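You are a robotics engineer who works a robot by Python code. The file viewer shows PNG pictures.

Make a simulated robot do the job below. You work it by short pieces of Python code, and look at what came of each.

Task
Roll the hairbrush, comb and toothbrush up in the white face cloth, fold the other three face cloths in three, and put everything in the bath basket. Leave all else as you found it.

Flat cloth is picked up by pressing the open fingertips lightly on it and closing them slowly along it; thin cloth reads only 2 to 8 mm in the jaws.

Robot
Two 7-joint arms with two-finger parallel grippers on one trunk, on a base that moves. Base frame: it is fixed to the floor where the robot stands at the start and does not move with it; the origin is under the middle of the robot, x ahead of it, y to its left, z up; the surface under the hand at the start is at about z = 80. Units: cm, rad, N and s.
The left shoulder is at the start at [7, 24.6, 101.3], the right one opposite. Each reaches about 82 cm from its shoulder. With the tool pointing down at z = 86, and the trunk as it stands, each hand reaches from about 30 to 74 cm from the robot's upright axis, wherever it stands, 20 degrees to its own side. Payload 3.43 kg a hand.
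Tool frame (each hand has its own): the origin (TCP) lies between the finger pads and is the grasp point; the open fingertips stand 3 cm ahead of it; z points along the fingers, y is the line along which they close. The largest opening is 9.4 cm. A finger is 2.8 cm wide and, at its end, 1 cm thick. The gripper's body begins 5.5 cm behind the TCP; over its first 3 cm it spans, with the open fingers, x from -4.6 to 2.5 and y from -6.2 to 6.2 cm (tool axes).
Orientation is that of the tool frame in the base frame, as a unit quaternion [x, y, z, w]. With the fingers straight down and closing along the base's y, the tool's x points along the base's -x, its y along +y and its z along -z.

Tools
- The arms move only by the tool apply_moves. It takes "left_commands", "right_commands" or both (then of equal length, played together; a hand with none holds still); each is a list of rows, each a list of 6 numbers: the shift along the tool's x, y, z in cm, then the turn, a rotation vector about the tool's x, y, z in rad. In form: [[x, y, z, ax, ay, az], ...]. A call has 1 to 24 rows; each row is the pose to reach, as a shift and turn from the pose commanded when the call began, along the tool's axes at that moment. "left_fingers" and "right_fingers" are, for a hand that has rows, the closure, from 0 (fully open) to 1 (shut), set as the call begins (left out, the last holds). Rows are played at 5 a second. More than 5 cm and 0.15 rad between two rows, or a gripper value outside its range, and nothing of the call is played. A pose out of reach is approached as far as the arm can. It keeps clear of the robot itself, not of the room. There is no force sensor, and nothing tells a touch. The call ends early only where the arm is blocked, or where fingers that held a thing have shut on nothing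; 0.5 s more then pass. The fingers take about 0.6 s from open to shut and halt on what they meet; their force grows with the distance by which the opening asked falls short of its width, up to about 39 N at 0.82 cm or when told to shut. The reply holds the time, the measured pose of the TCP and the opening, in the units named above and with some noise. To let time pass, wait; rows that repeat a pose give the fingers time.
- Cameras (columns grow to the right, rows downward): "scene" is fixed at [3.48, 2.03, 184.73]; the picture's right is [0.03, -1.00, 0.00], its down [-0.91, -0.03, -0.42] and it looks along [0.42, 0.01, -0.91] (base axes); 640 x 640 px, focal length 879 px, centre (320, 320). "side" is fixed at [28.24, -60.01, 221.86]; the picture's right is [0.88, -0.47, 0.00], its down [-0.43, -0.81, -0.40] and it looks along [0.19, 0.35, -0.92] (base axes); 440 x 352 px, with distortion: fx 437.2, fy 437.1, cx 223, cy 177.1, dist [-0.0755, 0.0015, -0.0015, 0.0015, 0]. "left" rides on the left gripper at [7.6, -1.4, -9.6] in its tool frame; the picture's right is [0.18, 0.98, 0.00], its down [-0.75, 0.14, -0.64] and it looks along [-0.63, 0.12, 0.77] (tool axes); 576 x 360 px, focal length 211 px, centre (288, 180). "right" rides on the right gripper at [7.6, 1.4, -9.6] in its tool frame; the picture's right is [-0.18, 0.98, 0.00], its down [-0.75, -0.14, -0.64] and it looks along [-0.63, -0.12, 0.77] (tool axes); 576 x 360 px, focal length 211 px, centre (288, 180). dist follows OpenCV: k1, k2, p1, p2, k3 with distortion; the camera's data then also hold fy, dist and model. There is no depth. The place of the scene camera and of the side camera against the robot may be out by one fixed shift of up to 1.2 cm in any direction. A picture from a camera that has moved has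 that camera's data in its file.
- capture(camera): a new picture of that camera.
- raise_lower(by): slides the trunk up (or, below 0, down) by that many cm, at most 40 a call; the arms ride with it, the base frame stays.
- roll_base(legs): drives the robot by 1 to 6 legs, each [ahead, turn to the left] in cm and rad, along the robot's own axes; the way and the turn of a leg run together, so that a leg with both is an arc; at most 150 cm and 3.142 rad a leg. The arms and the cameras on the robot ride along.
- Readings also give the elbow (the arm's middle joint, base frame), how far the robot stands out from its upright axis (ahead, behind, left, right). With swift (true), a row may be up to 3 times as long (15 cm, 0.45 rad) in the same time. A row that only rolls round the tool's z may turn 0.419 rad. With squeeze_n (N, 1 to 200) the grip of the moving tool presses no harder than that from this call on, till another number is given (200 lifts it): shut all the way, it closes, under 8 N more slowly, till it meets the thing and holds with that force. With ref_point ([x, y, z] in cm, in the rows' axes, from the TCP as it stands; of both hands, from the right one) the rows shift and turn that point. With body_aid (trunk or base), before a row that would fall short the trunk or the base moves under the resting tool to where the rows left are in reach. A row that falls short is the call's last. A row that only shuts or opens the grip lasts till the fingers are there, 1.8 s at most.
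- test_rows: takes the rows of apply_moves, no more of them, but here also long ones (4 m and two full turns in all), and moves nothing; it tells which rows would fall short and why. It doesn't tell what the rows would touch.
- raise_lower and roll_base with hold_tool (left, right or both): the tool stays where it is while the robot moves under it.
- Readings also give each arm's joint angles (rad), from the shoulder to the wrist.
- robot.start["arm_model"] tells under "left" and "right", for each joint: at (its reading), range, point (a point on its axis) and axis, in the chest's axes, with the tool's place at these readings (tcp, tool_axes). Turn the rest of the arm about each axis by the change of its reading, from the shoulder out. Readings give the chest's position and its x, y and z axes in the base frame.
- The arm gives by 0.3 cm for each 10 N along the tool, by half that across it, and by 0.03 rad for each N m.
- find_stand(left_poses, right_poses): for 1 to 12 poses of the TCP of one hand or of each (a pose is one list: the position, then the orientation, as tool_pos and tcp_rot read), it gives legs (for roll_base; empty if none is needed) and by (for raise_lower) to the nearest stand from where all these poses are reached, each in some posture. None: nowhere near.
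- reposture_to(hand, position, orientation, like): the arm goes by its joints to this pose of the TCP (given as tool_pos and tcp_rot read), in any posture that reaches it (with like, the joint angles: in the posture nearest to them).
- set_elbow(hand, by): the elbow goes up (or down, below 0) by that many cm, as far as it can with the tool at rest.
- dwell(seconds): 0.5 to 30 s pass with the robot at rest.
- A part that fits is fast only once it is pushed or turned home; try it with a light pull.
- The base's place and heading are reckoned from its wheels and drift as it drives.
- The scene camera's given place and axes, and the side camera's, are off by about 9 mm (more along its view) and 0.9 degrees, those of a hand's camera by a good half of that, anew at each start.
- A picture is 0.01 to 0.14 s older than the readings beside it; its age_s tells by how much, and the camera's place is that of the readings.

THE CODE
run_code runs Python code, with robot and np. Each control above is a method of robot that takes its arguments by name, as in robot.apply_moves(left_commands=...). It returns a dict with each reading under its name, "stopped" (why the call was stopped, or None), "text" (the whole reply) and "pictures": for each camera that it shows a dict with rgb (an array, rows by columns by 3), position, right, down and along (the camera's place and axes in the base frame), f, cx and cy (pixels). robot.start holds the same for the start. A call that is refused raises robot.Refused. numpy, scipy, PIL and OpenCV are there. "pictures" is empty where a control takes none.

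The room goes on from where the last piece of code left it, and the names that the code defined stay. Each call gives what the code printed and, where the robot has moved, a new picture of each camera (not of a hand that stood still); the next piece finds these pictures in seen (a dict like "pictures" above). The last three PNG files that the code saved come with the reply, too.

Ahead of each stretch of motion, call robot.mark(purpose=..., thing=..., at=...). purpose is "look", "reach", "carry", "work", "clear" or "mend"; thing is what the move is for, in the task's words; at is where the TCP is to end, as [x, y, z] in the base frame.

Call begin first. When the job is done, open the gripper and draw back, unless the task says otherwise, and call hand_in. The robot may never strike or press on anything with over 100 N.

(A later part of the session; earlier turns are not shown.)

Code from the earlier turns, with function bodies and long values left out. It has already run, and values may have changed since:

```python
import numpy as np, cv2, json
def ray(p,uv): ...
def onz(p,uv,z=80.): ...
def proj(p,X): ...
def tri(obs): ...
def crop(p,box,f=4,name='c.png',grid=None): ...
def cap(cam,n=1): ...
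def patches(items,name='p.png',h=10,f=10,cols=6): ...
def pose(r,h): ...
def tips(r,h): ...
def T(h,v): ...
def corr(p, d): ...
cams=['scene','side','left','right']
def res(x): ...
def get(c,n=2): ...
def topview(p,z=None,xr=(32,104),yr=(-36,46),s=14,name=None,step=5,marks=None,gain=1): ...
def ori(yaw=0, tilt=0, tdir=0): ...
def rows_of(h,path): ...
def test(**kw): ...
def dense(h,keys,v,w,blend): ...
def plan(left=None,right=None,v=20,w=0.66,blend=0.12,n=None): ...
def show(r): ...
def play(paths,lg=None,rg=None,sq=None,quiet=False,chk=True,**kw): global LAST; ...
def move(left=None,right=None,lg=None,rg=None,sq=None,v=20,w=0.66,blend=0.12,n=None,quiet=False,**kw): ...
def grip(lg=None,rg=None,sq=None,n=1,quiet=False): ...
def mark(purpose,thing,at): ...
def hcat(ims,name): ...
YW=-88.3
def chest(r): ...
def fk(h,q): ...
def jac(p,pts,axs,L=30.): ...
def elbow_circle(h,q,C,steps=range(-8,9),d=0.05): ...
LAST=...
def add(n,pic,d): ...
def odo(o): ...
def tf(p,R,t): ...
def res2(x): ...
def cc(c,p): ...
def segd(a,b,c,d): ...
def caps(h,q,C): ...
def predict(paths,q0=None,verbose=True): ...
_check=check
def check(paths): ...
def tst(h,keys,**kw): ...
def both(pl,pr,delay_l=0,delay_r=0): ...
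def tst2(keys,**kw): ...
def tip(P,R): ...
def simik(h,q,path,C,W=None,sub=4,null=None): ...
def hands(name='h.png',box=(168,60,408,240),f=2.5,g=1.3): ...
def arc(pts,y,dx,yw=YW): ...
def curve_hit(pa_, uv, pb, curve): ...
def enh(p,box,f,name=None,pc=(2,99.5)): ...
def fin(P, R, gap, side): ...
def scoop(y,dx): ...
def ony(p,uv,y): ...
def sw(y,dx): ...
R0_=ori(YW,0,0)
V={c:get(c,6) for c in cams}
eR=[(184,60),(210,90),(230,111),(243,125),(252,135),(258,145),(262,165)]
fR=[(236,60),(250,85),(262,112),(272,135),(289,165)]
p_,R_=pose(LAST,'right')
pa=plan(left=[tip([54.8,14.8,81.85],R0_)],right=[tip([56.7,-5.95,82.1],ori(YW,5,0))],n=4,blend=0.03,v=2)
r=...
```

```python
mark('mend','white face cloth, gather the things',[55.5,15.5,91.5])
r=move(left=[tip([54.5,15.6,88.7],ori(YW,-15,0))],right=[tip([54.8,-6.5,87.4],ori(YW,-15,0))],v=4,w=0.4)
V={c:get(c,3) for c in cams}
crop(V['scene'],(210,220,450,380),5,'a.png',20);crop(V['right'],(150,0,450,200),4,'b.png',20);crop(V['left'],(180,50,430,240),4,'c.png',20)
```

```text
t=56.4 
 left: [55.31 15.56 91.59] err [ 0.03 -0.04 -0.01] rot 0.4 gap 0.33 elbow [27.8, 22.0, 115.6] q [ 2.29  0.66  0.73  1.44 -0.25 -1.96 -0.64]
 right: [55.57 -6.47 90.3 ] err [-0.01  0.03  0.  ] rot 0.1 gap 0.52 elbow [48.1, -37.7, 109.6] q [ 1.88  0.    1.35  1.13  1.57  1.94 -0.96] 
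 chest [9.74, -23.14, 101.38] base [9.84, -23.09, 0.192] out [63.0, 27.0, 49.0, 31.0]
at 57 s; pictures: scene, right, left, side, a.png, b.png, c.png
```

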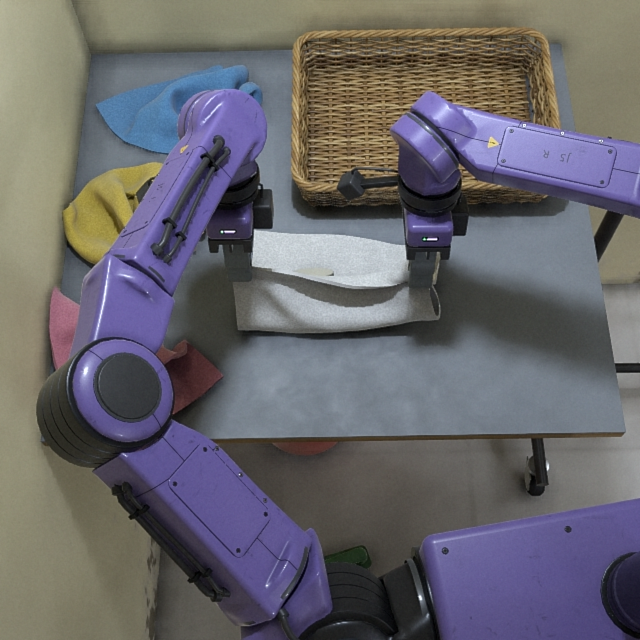

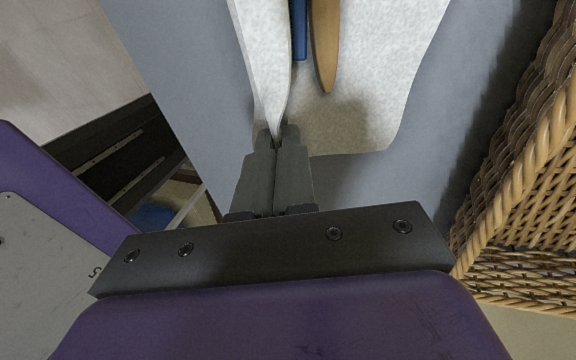

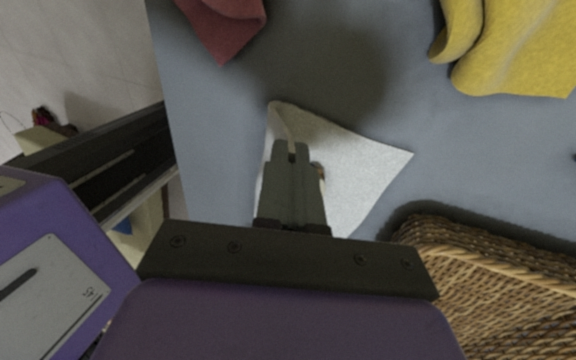

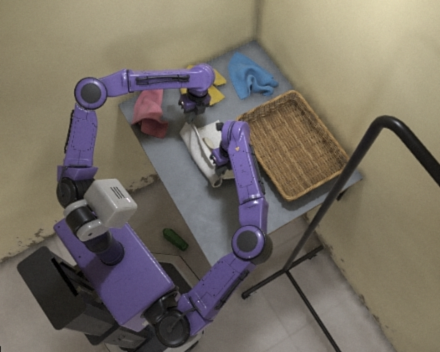

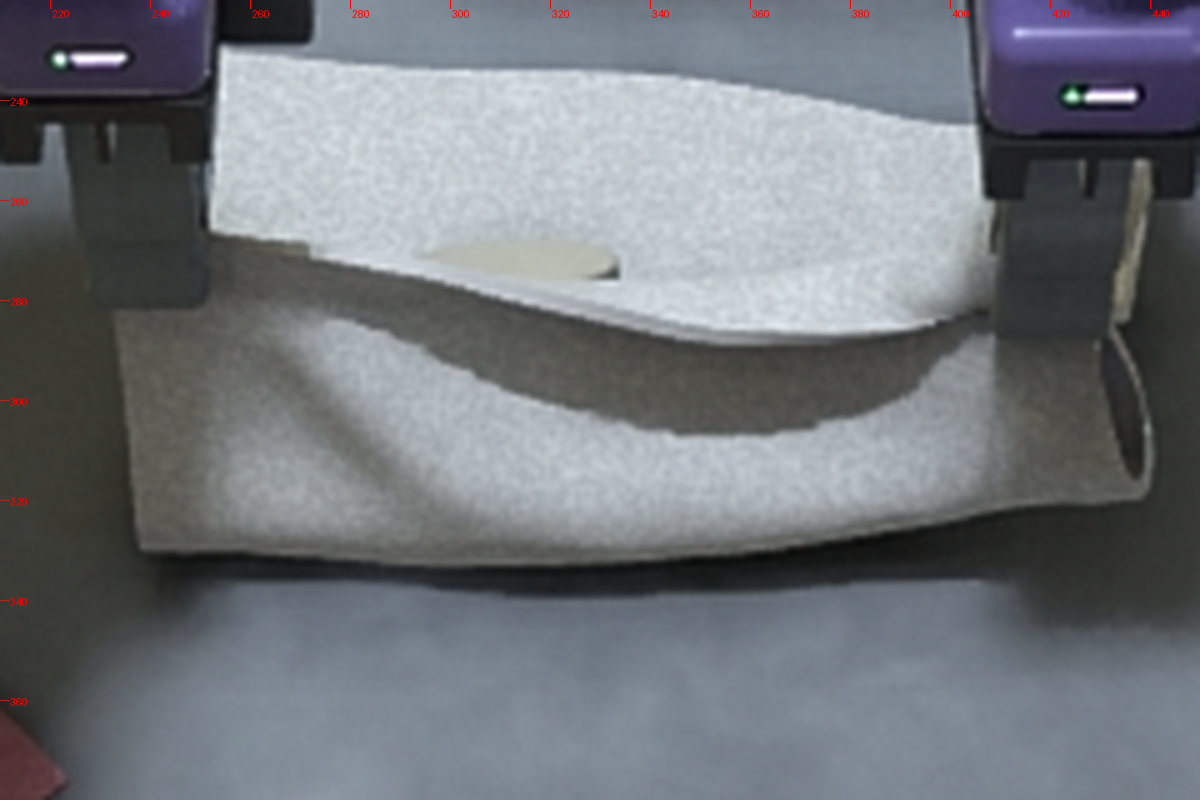

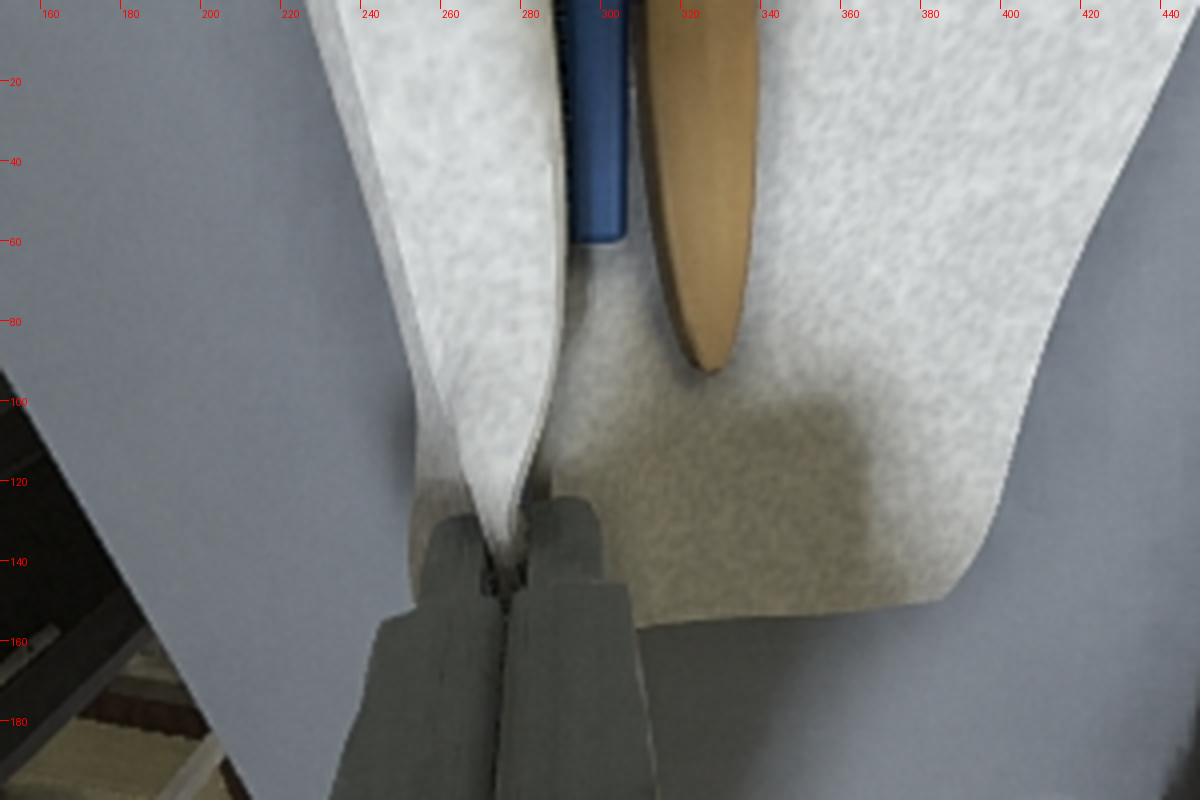

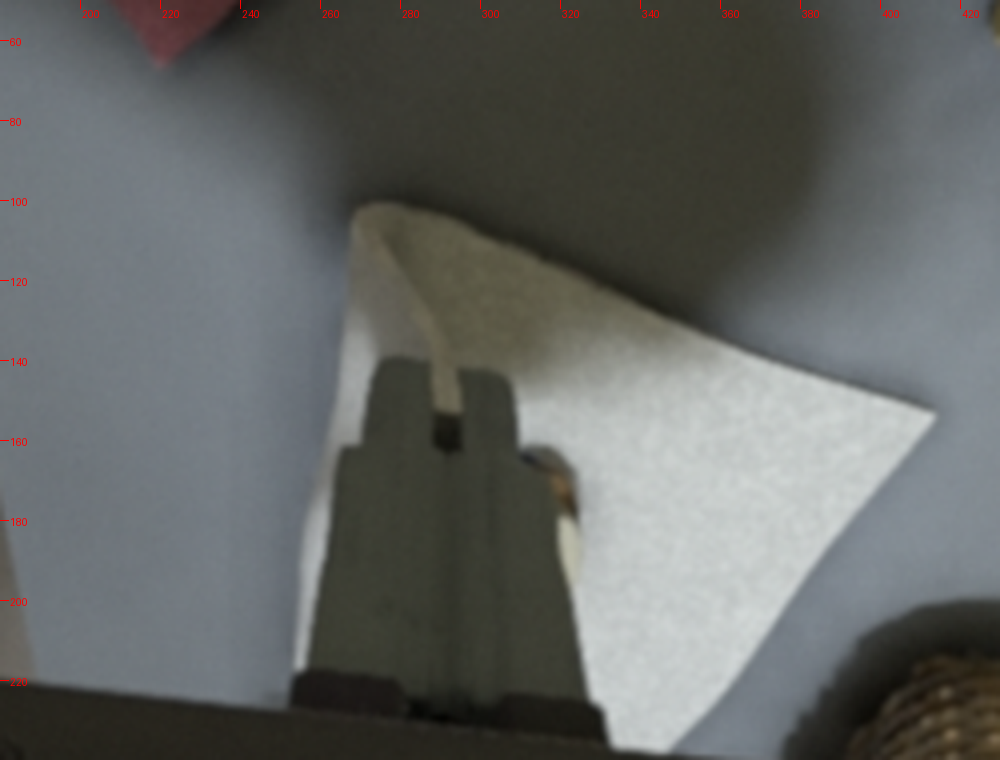

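```python
pa=plan(left=[tip([49,15.5,88.3],ori(YW,-8,0)),tip([44,15.4,85.5],R0_),tip([41.2,15.3,81.8],R0_)],
        right=[tip([49.5,-6.5,87],ori(YW,-8,0)),tip([45,-6.5,85],ori(YW,5,0)),tip([42.2,-6.5,82.6],ori(YW,12,0))],v=10)
w=predict(pa);print(_check(pa))
if w['wall']>0.7:
    mark('mend','white face cloth, lay the flap back',pa['left'][-1][0])
    r=play(pa,chk=False);hands()
    topview(get('scene'),z=80.6,xr=(34,70),yr=(-14,22),s=26,step=2,name='t.png')
```

```text
rows 11 wall 0.8 arms 6.0 wrist-cam low 89.4 body
  left end q [ 2.66  1.38  0.52  2.26 -0.87 -1.79 -0.41] elbow [ 11.64  31.05 106.35] margin 0.25 j4 min|j6| 1.76 err 0.00
  right end q [ 1.99 -0.01  1.37  1.84  1.25  1.63 -0.09] elbow [ 46.97 -37.61 112.6 ] margin 0.39 j2 min|j6| 1.63 err 0.00
every row is in reach
t=59.4 
 left: [41.27 15.29 84.78] err [ 0.07 -0.01 -0.02] rot 0.3 gap 0.33 elbow [11.7, 31.0, 106.5] q [ 2.67  1.37  0.51  2.26 -0.86 -1.78 -0.41]
 right: [41.57 -6.47 85.52] err [-0.01  0.03 -0.01] rot 0.2 gap 0.52 elbow [47.0, -37.7, 112.5] q [ 1.99 -0.01  1.38  1.84  1.25  1.63 -0.09] 
 chest [9.75, -23.14, 101.33] base [9.84, -23.09, 0.192] out [44.0, 27.0, 60.0, 31.0]
at 59 s; pictures: scene, right, left, side, h.png, t.png
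```

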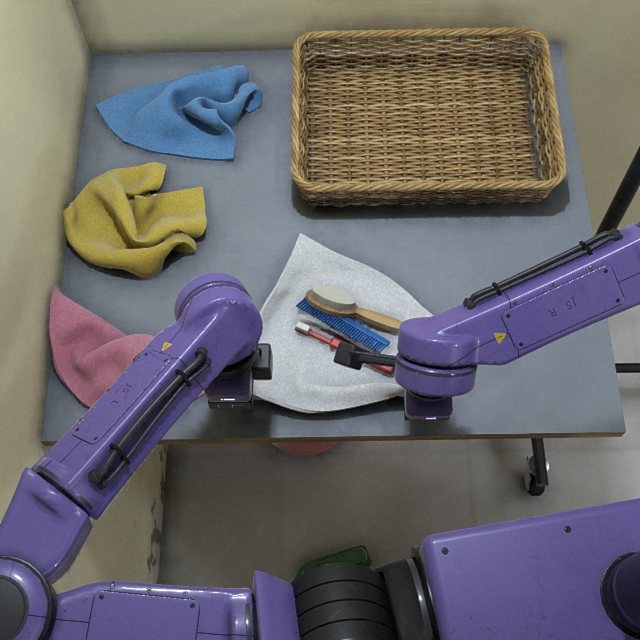

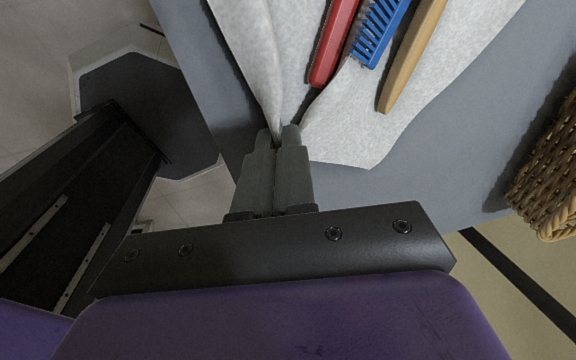

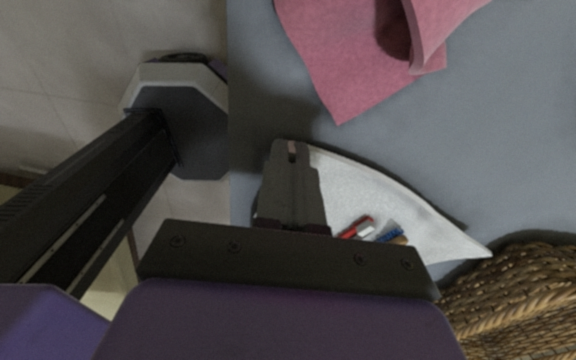

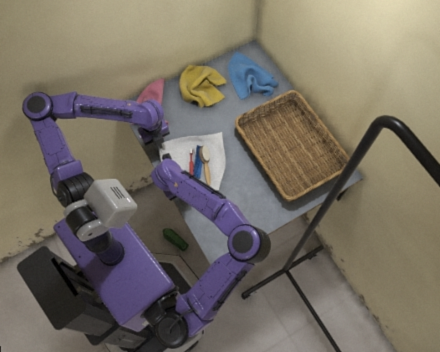

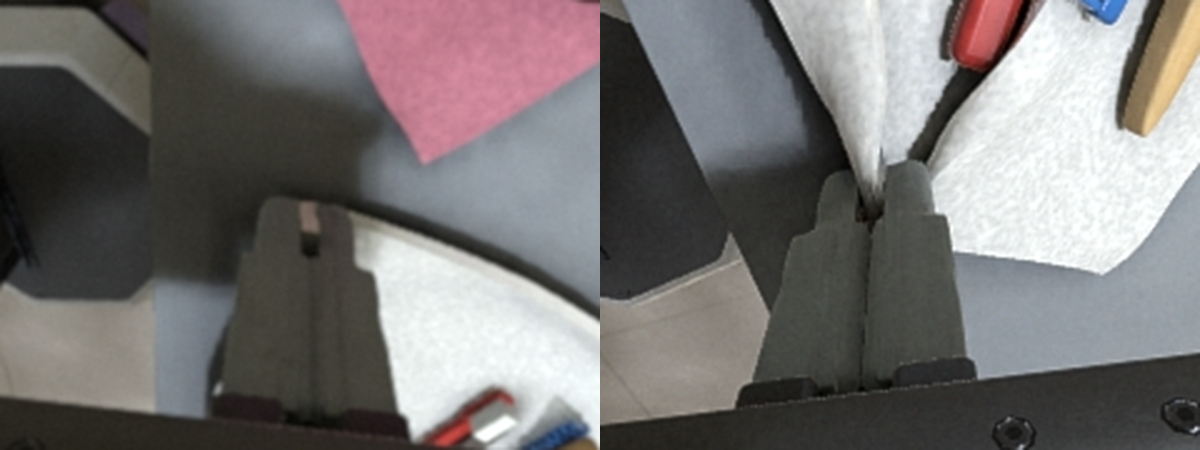

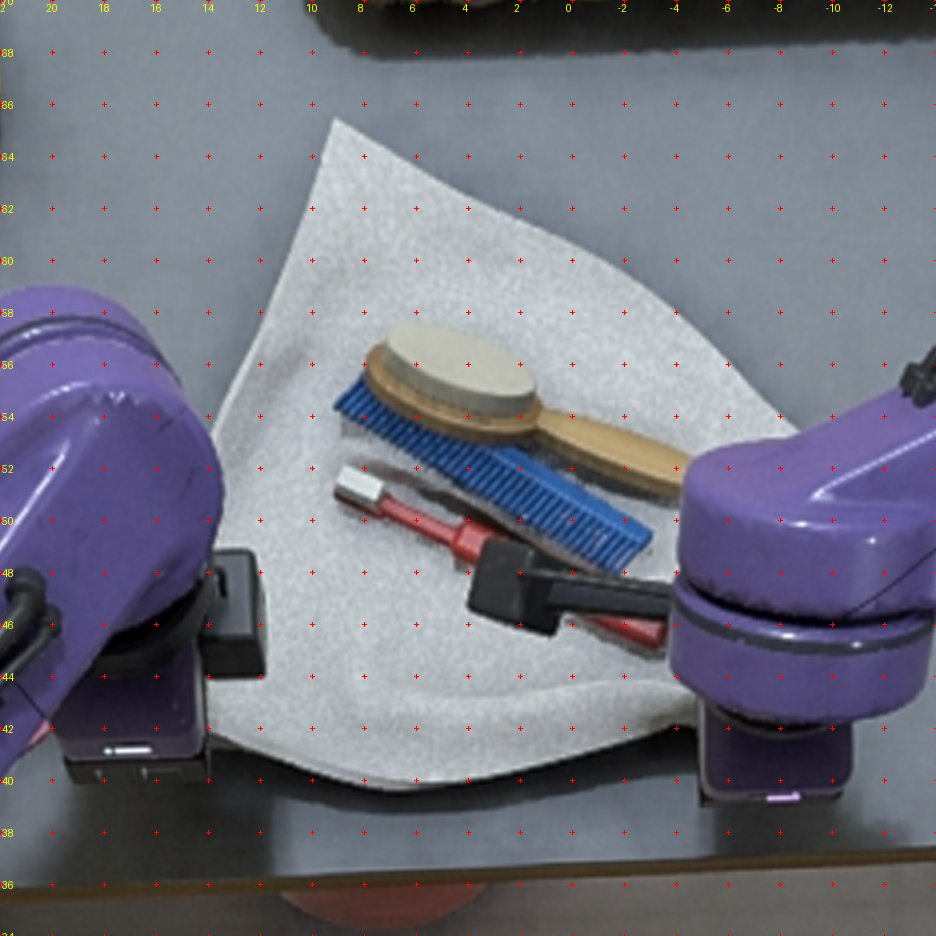

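```python
V={c:get(c,6) for c in cams}
enh(V['right'],(190,0,540,200),3.6,'a.png',(8,99.9));enh(V['scene'],(240,220,460,430),5.4,'b.png',(35,99.9));enh(V['side'],(150,120,240,210),10,'c.png',(20,99.9))
print('FL',tri([(V['scene'],(301,233.5)),(V['left'],(492,255)),(V['side'],(221.5,133))]))
for z in (80.3,81.5,83): print('FR',onz(V['right'],(370,169),z),onz(V['right'],(385,156),z),onz(V['right'],(310,160),z),onz(V['right'],(320,92),z))
print('FR side',tri([(V['right'],(370,169)),(V['side'],(219,190))]))
```

```text
FL (array([63.85,  8.88, 82.96]), array([0.11, 0.16, 0.23]))
FR [ 50.68 -12.56  80.3 ] [ 52.08 -11.41  80.3 ] [44.76 -9.8  80.3 ] [45.98 -4.17 80.3 ]
FR [ 49.94 -11.49  81.5 ] [ 51.22 -10.43  81.5 ] [44.49 -8.94 81.5 ] [45.61 -3.76 81.5 ]
FR [ 49.   -10.15  83.  ] [50.15 -9.2  83.  ] [44.14 -7.88 83.  ] [45.14 -3.26 83.  ]
FR side (array([ 51.23, -10.81,  82.13]), array([1.56, 1.56]))
at 59 s; pictures: a.png, b.png, c.png
```

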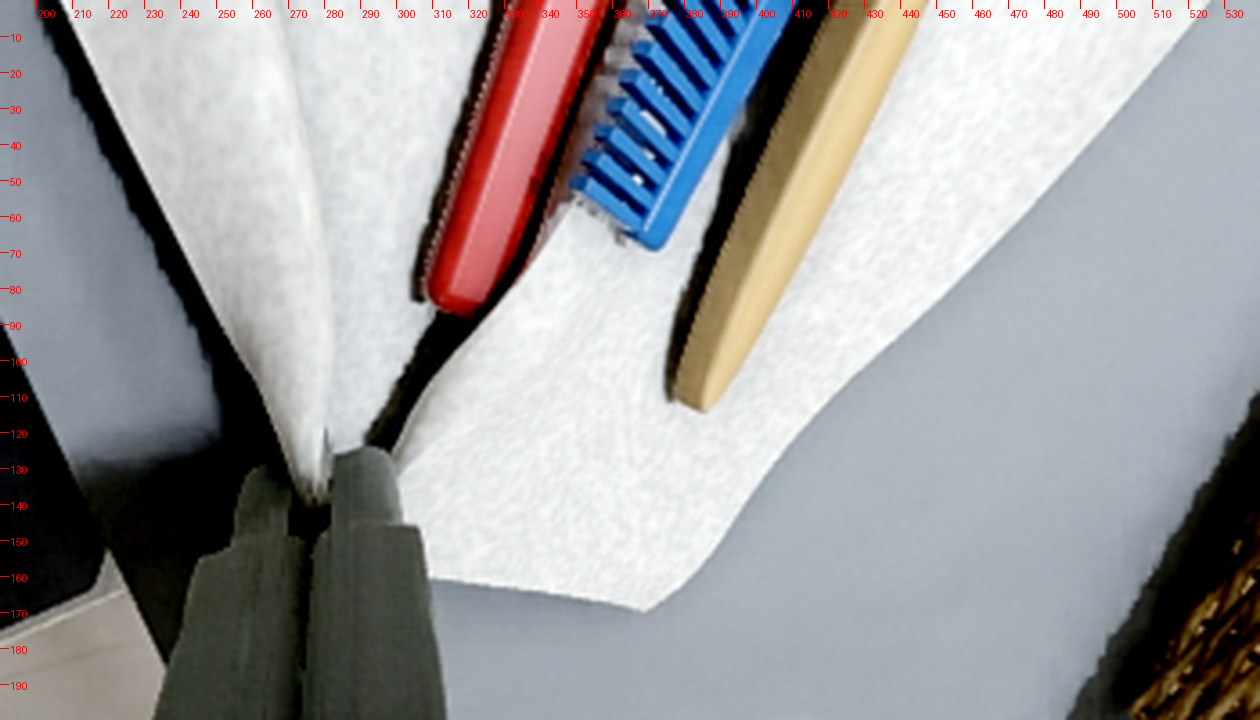

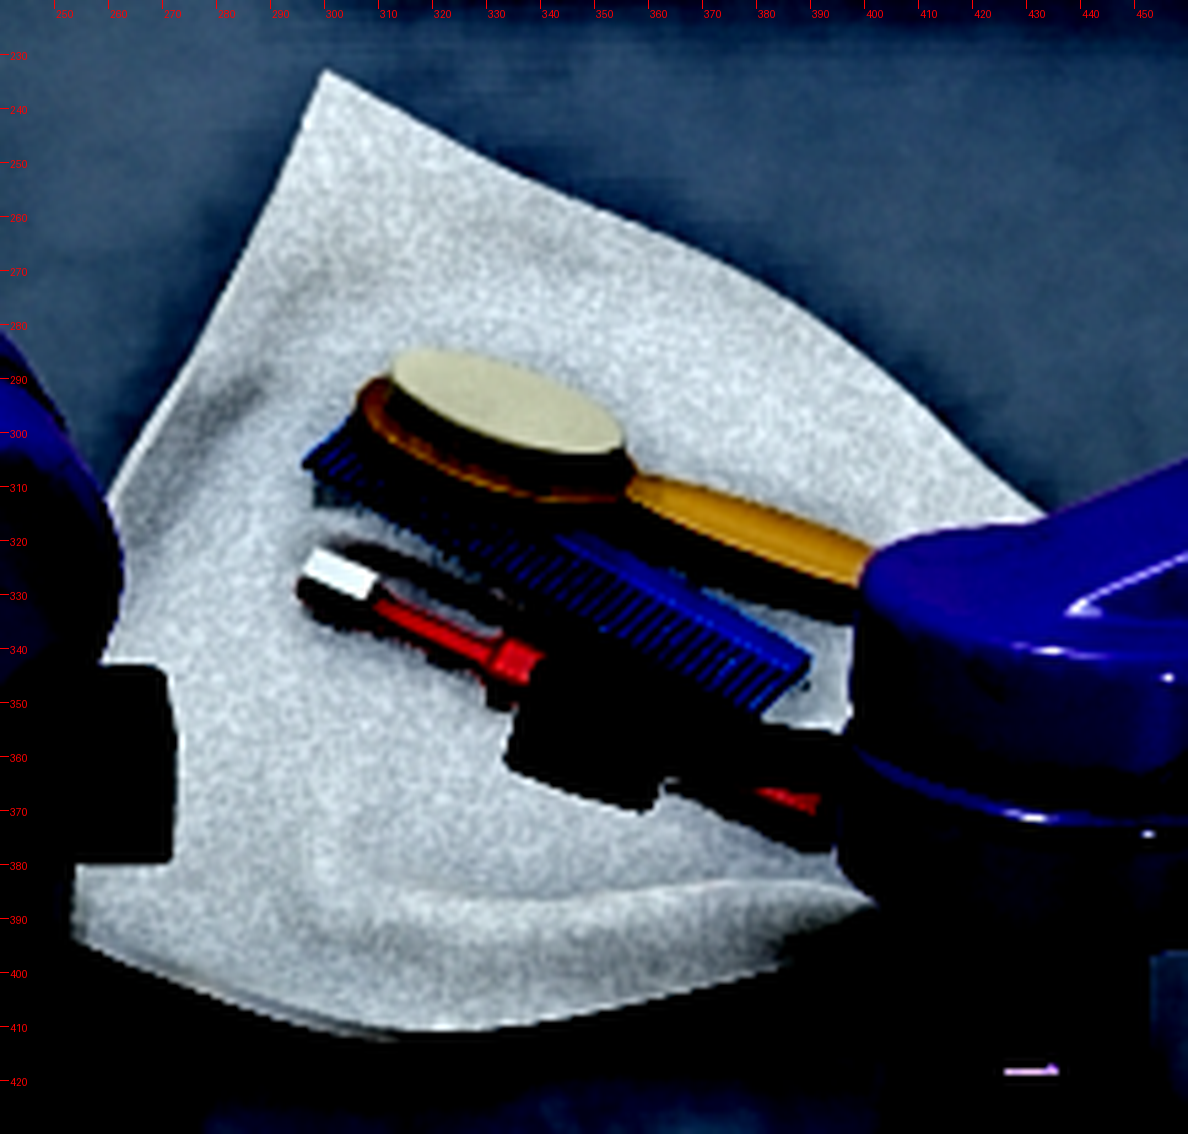

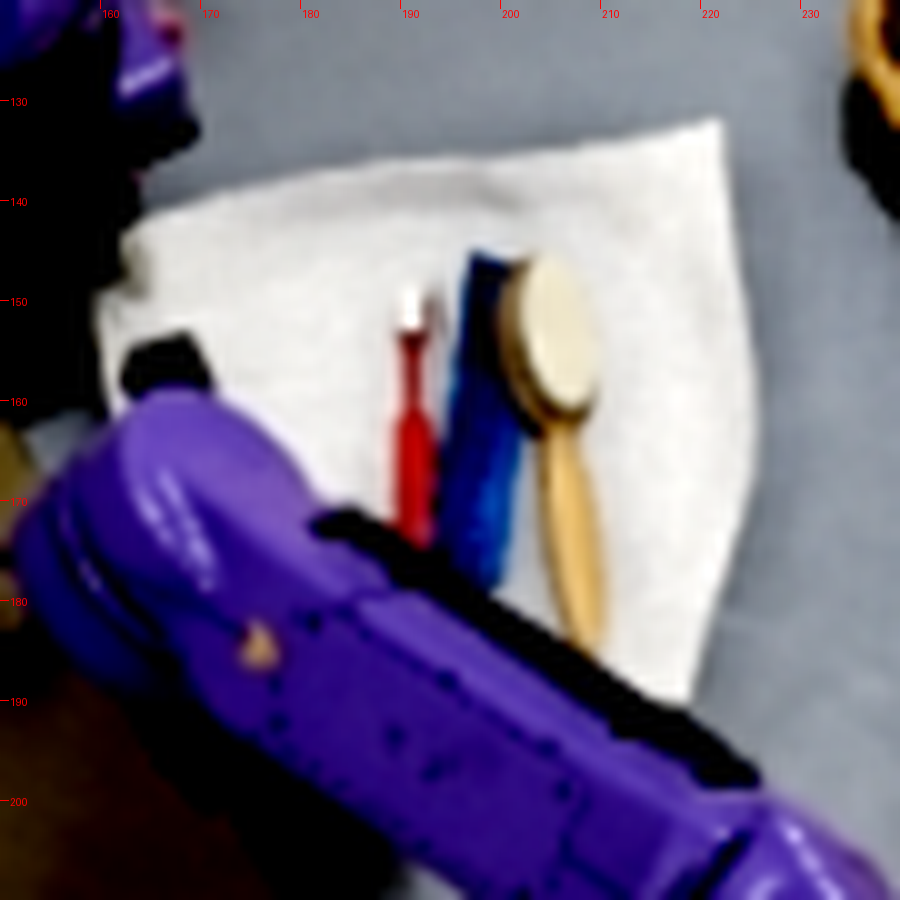

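```python
mark('mend','white face cloth, let the pleat go',[47,-14,90])
grip(rg=3.0,quiet=True)
r=move(right=[tip([42.2,-7,85.5],ori(YW,8,0)),tip([47,-16,87],ori(YW))],v=12)
V={c:get(c,4) for c in cams}
enh(V['right'],(130,0,480,200),3.6,'a.png',(3,99.9));topview(V['scene'],z=80.6,xr=(34,70),yr=(-18,22),s=26,step=2,name='t.png')
```

```text
t=62.3 
 left: [41.27 15.31 84.81] err [0.07 0.01 0.01] rot 0.3 gap 0.33 elbow [11.8, 31.0, 106.6] q [ 2.67  1.37  0.51  2.25 -0.86 -1.78 -0.41]
 right: [ 46.96 -16.02  90.03] err [-0.04 -0.02  0.03] rot 0.3 gap 3.03 elbow [48.0, -49.5, 112.6] q [ 2.01  0.4   1.4   1.95  1.43  1.71 -0.45] 
 chest [9.73, -23.15, 101.33] base [9.84, -23.09, 0.192] out [44.0, 27.0, 60.0, 39.0]
at 62 s; pictures: scene, right, side, a.png, t.png
```

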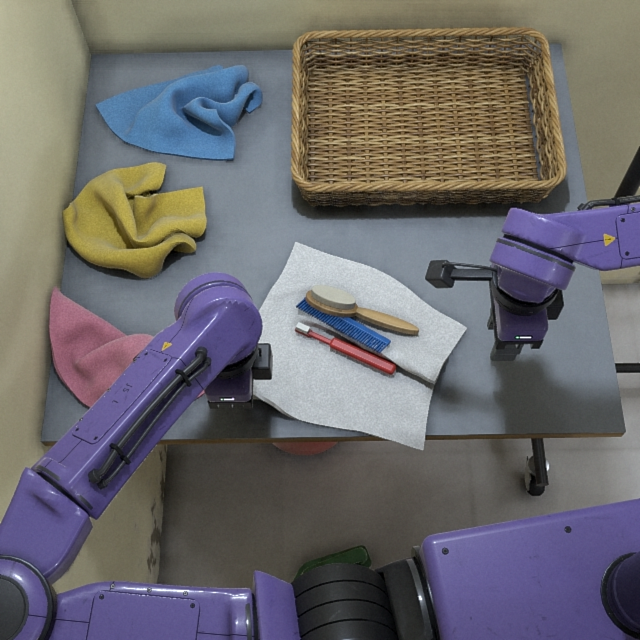

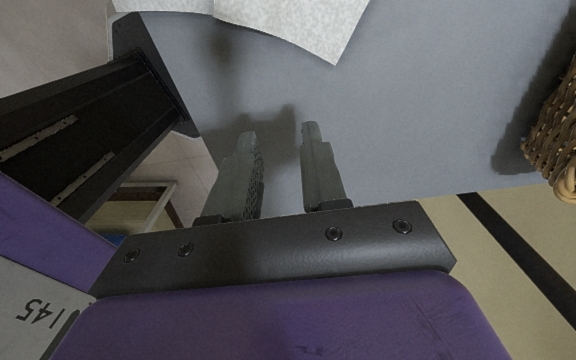

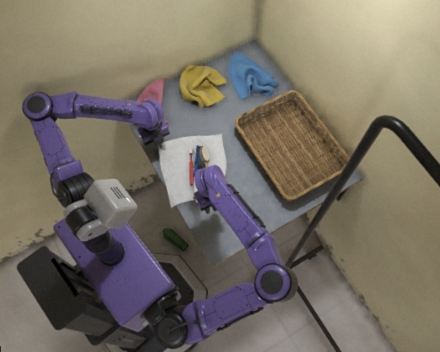

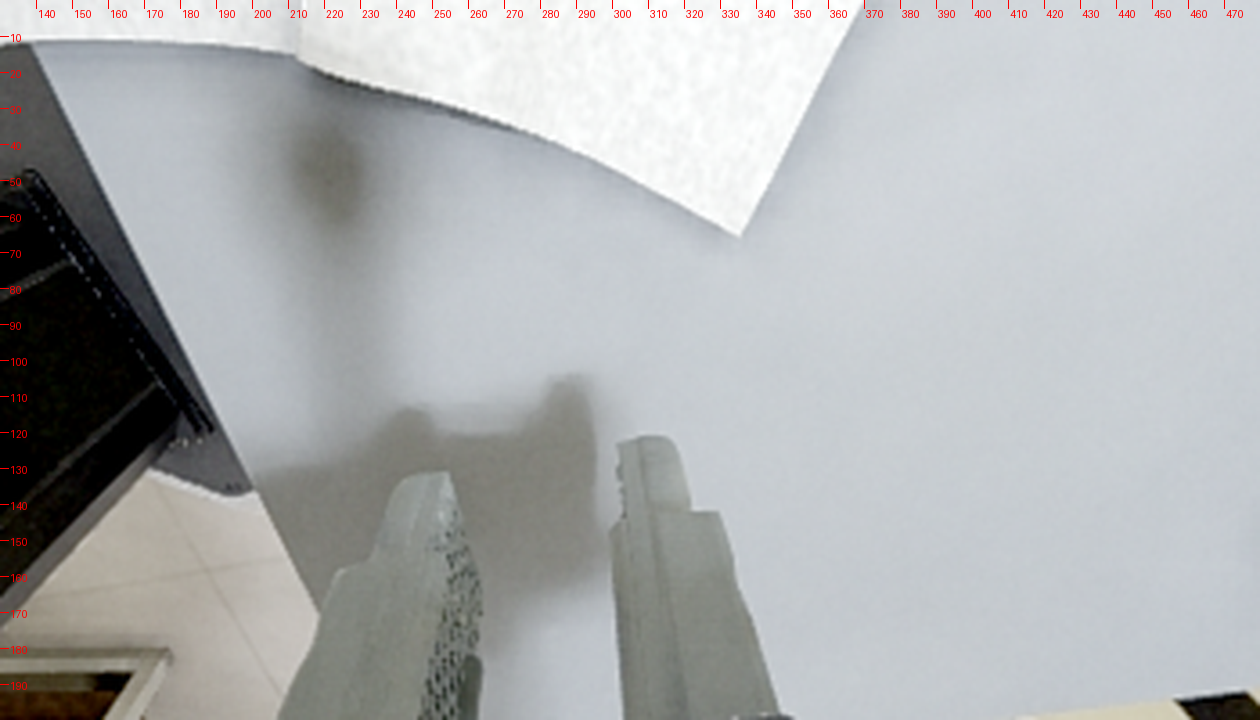

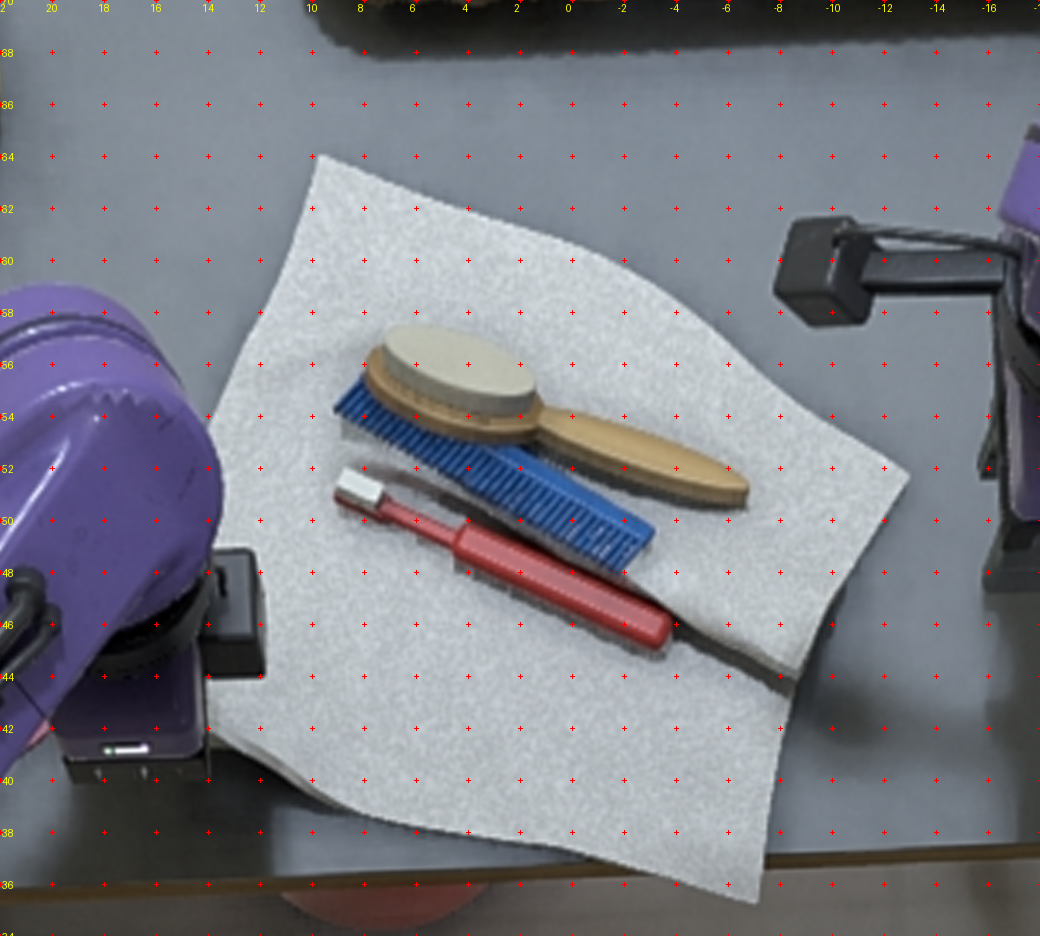

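```python
print('FR',tri([(V['scene'],(466.8,328.5)),(V['right'],(335.5,65.6))]))
print('FL',tri([(V['scene'],(295.5,241.5)),(V['side'],(221,135))]))
print('NR',onz(V['scene'],(423,449),80.2))
eR=[(335.5,65.6),(352,33),(370,0)]
for uv in [(460,323.5),(452,319),(445,315.5)]: print(curve_hit(V['scene'],uv,V['right'],eR))
eR=[(335.5,65.6),(305,48),(275,34),(240,24),(214,16)]
for uv in [(461,337),(452,351),(444,367),(436,384)]: print(curve_hit(V['scene'],uv,V['right'],eR))
crop(V['scene'],(380,280,500,460),6,'a.png',10)
```

```text
FR (array([ 52.  , -13.08,  79.83]), array([0.01, 0.01]))
FL (array([63.97,  9.56, 80.4 ]), array([0.27, 0.27]))
NR [35.53 -7.12 80.2 ]
(array([ 52.37, -12.12,  80.52]), np.float64(0.2))
(array([ 52.97, -11.11,  80.56]), np.float64(0.1))
(array([ 53.62, -10.26,  80.22]), np.float64(0.2))
(array([ 50.78, -12.29,  79.8 ]), np.float64(0.1))
(array([ 48.87, -11.09,  79.6 ]), np.float64(0.1))
(array([ 46.66, -10.02,  79.5 ]), np.float64(0.9))
(array([44.14, -8.91, 79.92]), np.float64(0.1))
at 62 s; pictures: a.png
```

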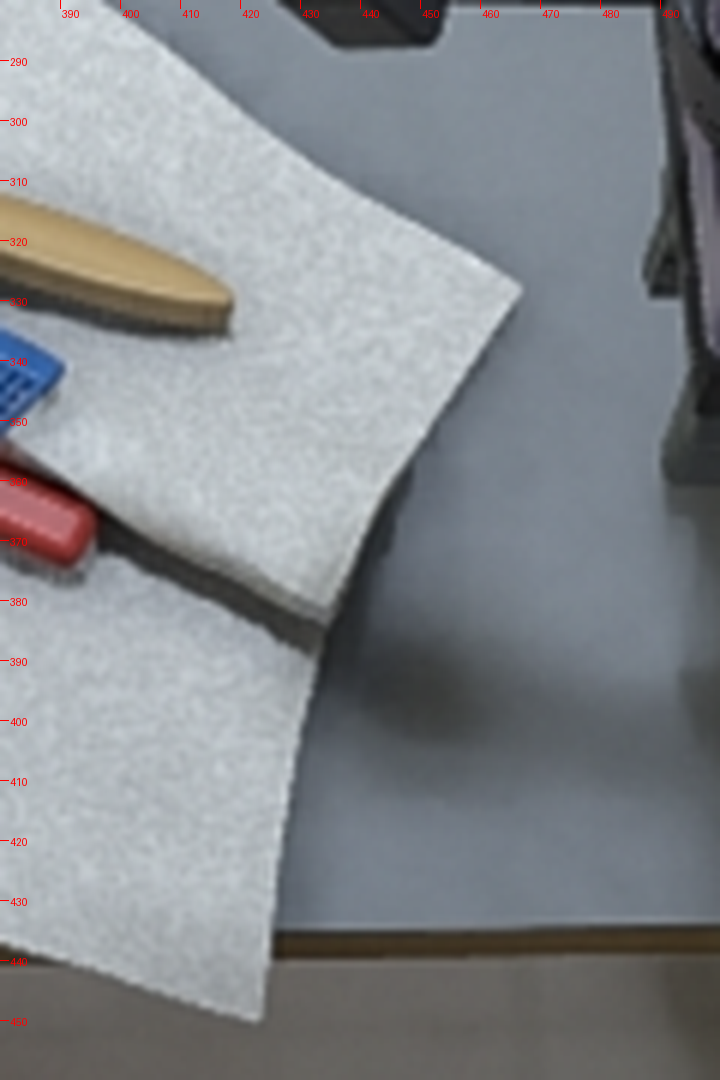

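```python
Rr=ori(-122)
mark('mend','white face cloth, far right corner',[51.63,-10.48,83.15])
move(right=[([51.63,-10.48,86],Rr),([51.63,-10.48,83.15],Rr)],rg=2.0,v=10)
r=grip(rg=0,sq=12);hands()
```

```text
t=64.2 
 left: [41.27 15.29 84.83] err [ 0.07 -0.01  0.03] rot 0.3 gap 0.33 elbow [11.8, 31.0, 106.6] q [ 2.67  1.37  0.51  2.25 -0.86 -1.78 -0.41]
 right: [ 51.65 -10.45  83.26] err [0.02 0.03 0.11] rot 0.2 gap 2.04 elbow [49.5, -43.4, 108.4] q [1.84 0.2  1.32 1.66 1.34 1.63 0.09] 
 chest [9.73, -23.17, 101.34] base [9.84, -23.09, 0.192] out [52.0, 27.0, 60.0, 34.0] 
t=65.6 
 left: [41.24 15.31 84.81] err [0.04 0.01 0.01] rot 0.3 gap 0.33 elbow [11.8, 31.0, 106.6] q [ 2.67  1.37  0.51  2.25 -0.86 -1.78 -0.41]
 right: [ 51.62 -10.47  83.31] err [-0.01  0.01  0.16] rot 0.3 gap 0.59 elbow [49.6, -43.5, 108.4] q [1.84 0.21 1.33 1.66 1.34 1.63 0.09] 
 chest [9.7, -23.14, 101.33] base [9.84, -23.09, 0.192] out [52.0, 27.0, 60.0, 34.0]
at 66 s; pictures: scene, right, side, h.png
```

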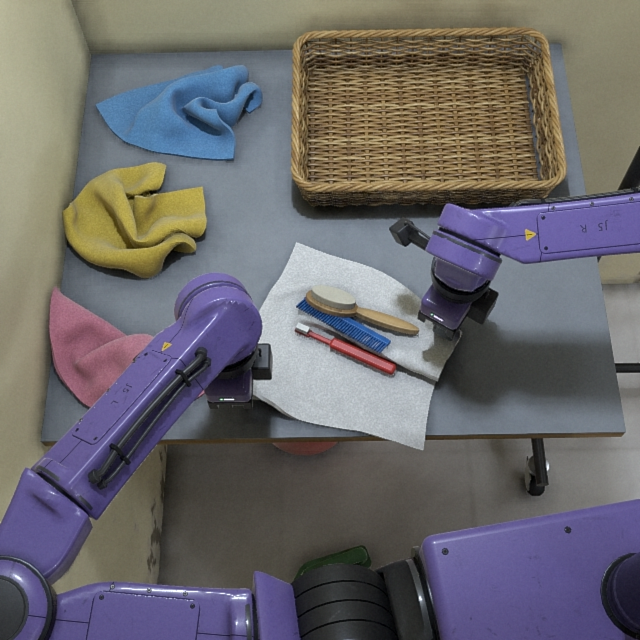

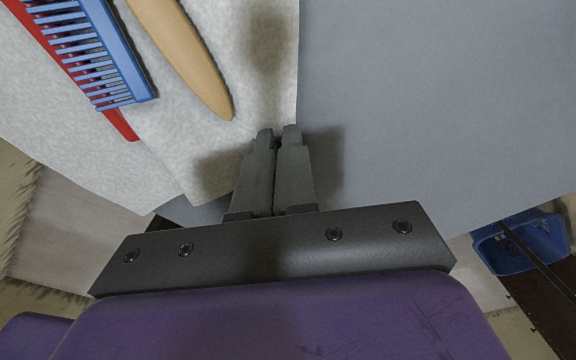

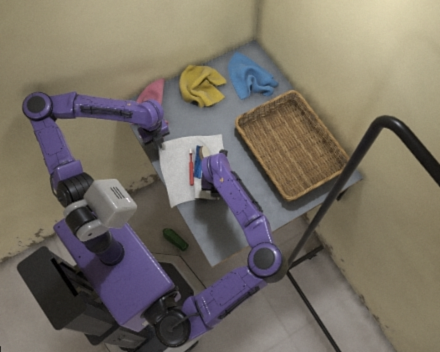

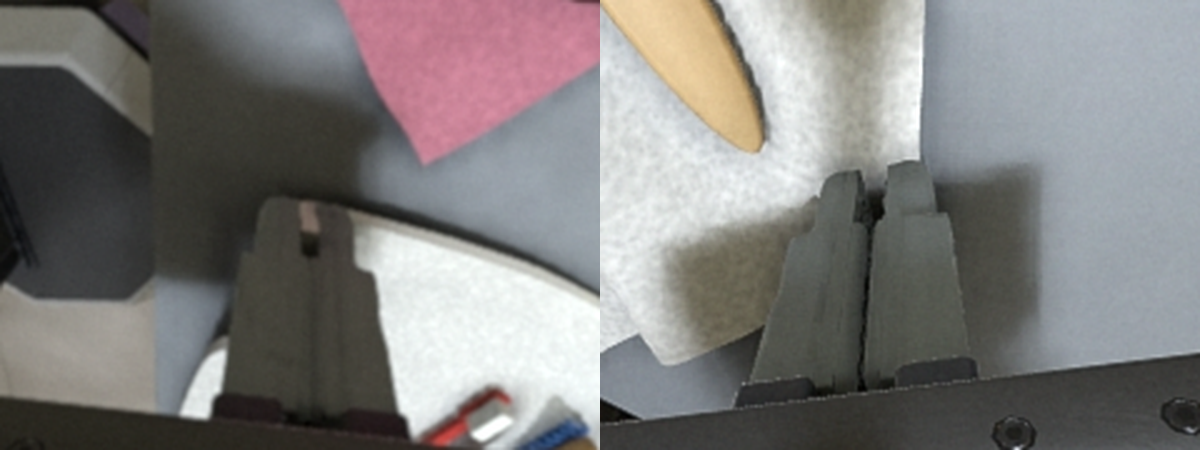

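```python
pa=plan(left=[tip([41.2,15.3,81.5],R0_),tip([41.7,11.5,81.2],R0_)],right=[tip([52.2,-10.7,81.1],Rr),tip([56.5,-12,81.2],ori(-112)),tip([63.9,-10.6,81.1],ori(-90))],v=7)
pr=pa['right'];pl=plan(left=[tip([41.7,11.5,81.2],R0_)],n=len(pr)-5,v=3)['left'];pa=both(pl,pr,delay_l=5)
print([round(np.linalg.norm(a[0]-b[0]),1) for a,b in zip(pa['left'],pa['right'])]);w=predict(pa)
mark('mend','white face cloth, pull it flat',pa['right'][-1][0])
r=play(pa,sq=20,chk=False)
V={c:get(c,3) for c in cams}
topview(V['scene'],z=80.6,xr=(34,70),yr=(-18,22),s=26,step=2,name='t.png')
```

```text
[np.float64(28.0), np.float64(28.5), np.float64(29.2), np.float64(30.1), np.float64(31.0), np.float64(31.3), np.float64(31.3), np.float64(31.2), np.float64(31.2), np.float64(31.3), np.float64(31.3), np.float64(31.3)]
rows 12 wall 0.8 arms 16.4 wrist-wrist low 88.1 body
  left end q [ 2.58  1.22  0.56  2.29 -0.88 -1.62 -0.37] elbow [ 14.51  30.12 109.66] margin 0.22 j4 min|j6| 1.62 err 0.00
  right end q [ 1.82  0.1   1.24  1.17  1.42  1.68 -0.88] elbow [ 49.25 -40.46 107.74] margin 0.50 j2 min|j6| 1.63 err 0.00
t=68.5 
 left: [41.67 11.51 84.21] err [-0.03  0.01  0.01] rot 0.3 gap 0.3 elbow [14.4, 30.3, 109.2] q [ 2.56  1.24  0.58  2.29 -0.89 -1.64 -0.36]
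 right: [ 63.89 -10.62  84.14] err [-0.01 -0.02  0.04] rot 0.2 gap 0.26 elbow [49.3, -40.5, 107.8] q [ 1.83  0.1   1.24  1.18  1.42  1.68 -0.88] 
 chest [9.72, -23.15, 101.37] base [9.84, -23.09, 0.192] out [61.0, 27.0, 59.0, 32.0]
at 74 s; pictures: scene, right, left, side, t.png
```

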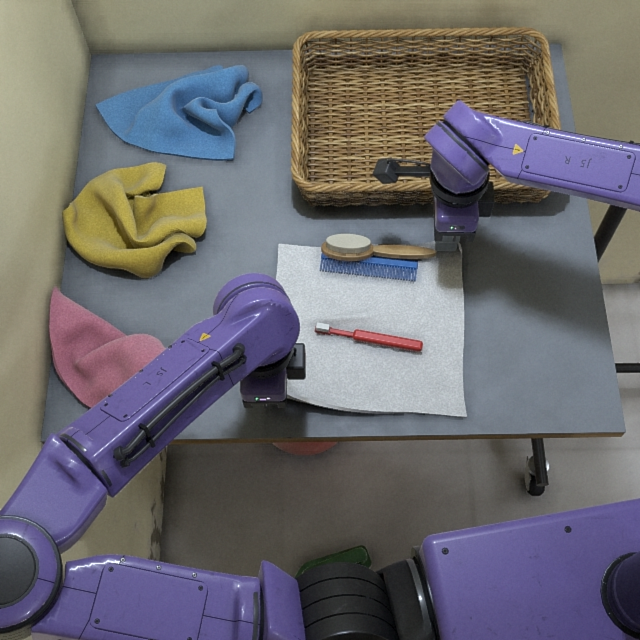

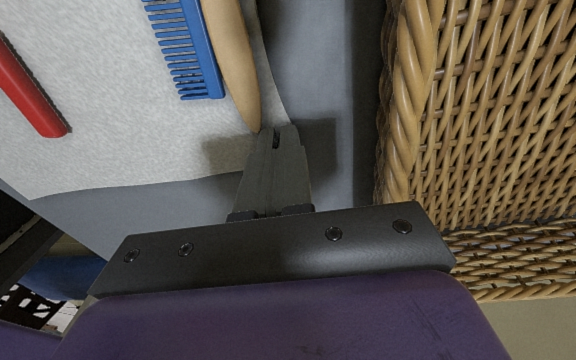

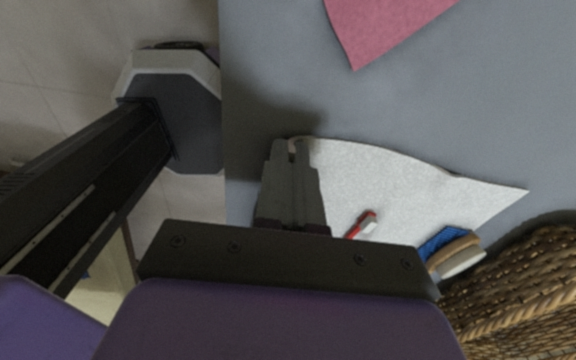

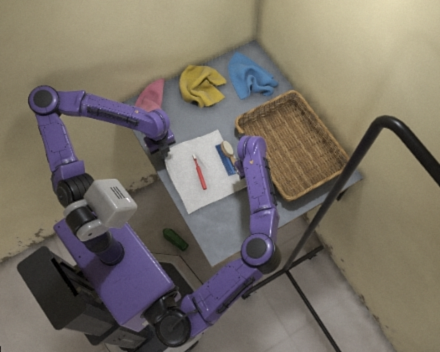

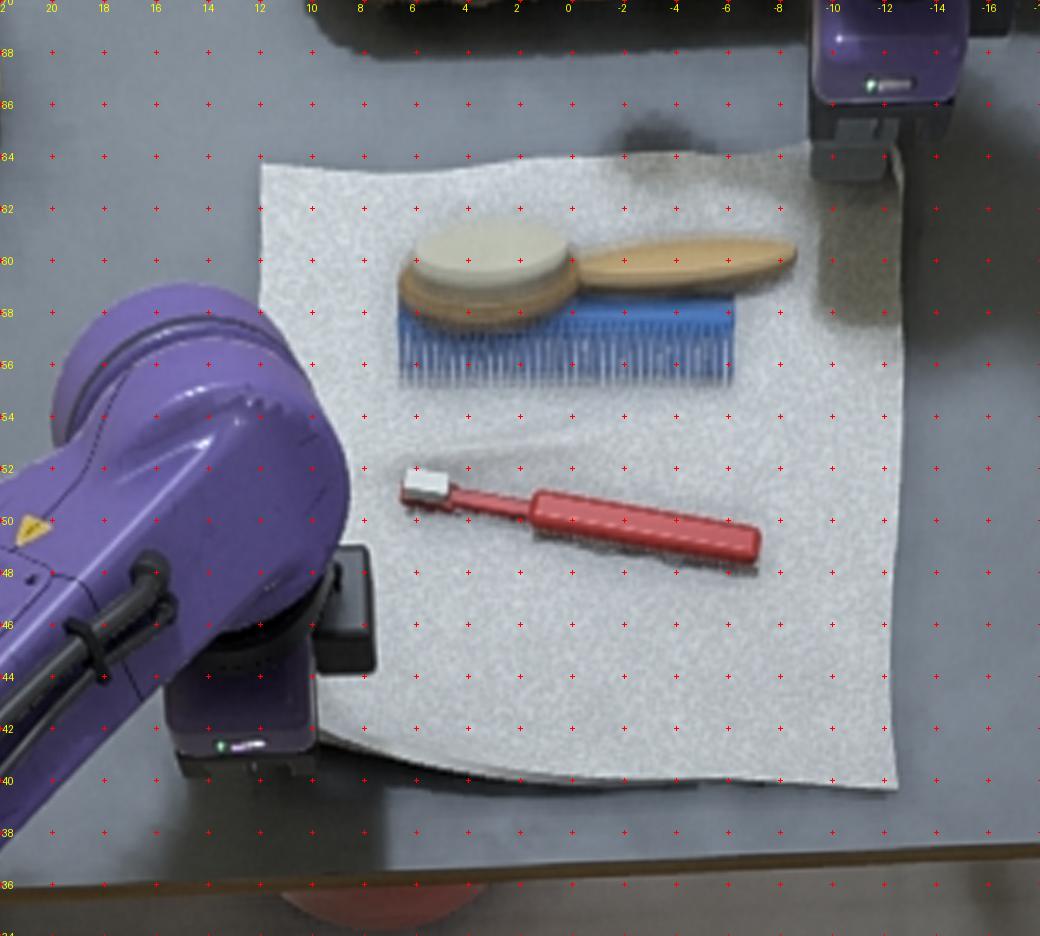

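```python
mark('clear','white face cloth',[52,12,92])
move(left=[tip([41.5,11.5,80.9],R0_)],right=[tip([63.8,-10.6,80.7],ori(-90))],n=1,quiet=True,chk=False)
grip(lg=2.5,rg=2.5,quiet=True)
pa=plan(left=[tip([41.3,11.7,84.5],R0_),([53,13,92],ori(-90))],right=[tip([64.0,-11.0,84.5],ori(-90)),([52,-14,91],ori(-95))],v=18)
predict(pa);r=play(pa)
V={c:get(c,2) for c in cams}
topview(V['scene'],z=80.8,xr=(34,70),yr=(-18,22),s=26,step=2,name='t.png')
```

```text
rows 7 wall 1.7 arms 11.4 wrist-cam low 89.3 body
  left end q [ 2.43  0.87  0.78  1.8  -0.58 -1.68 -0.59] elbow [ 22.2   25.7  115.27] margin 0.21 j4 min|j6| 1.66 err 0.00
  right end q [ 2.01  0.33  1.36  1.73  1.44  1.74 -0.48] elbow [ 48.11 -47.22 112.94] margin 0.51 j2 min|j6| 1.69 err 0.00
t=77.3 
 left: [52.98 12.98 92.  ] err [-0.02 -0.02  0.  ] rot 0.3 gap 2.48 elbow [22.2, 25.7, 115.4] q [ 2.43  0.87  0.77  1.8  -0.57 -1.67 -0.6 ]
 right: [ 51.99 -13.98  91.02] err [-0.01  0.02  0.02] rot 0.2 gap 2.44 elbow [48.1, -47.3, 112.9] q [ 2.01  0.33  1.36  1.74  1.44  1.74 -0.48] 
 chest [9.72, -23.14, 101.41] base [9.84, -23.09, 0.192] out [55.0, 27.0, 54.0, 37.0]
at 77 s; pictures: scene, right, left, side, t.png
```

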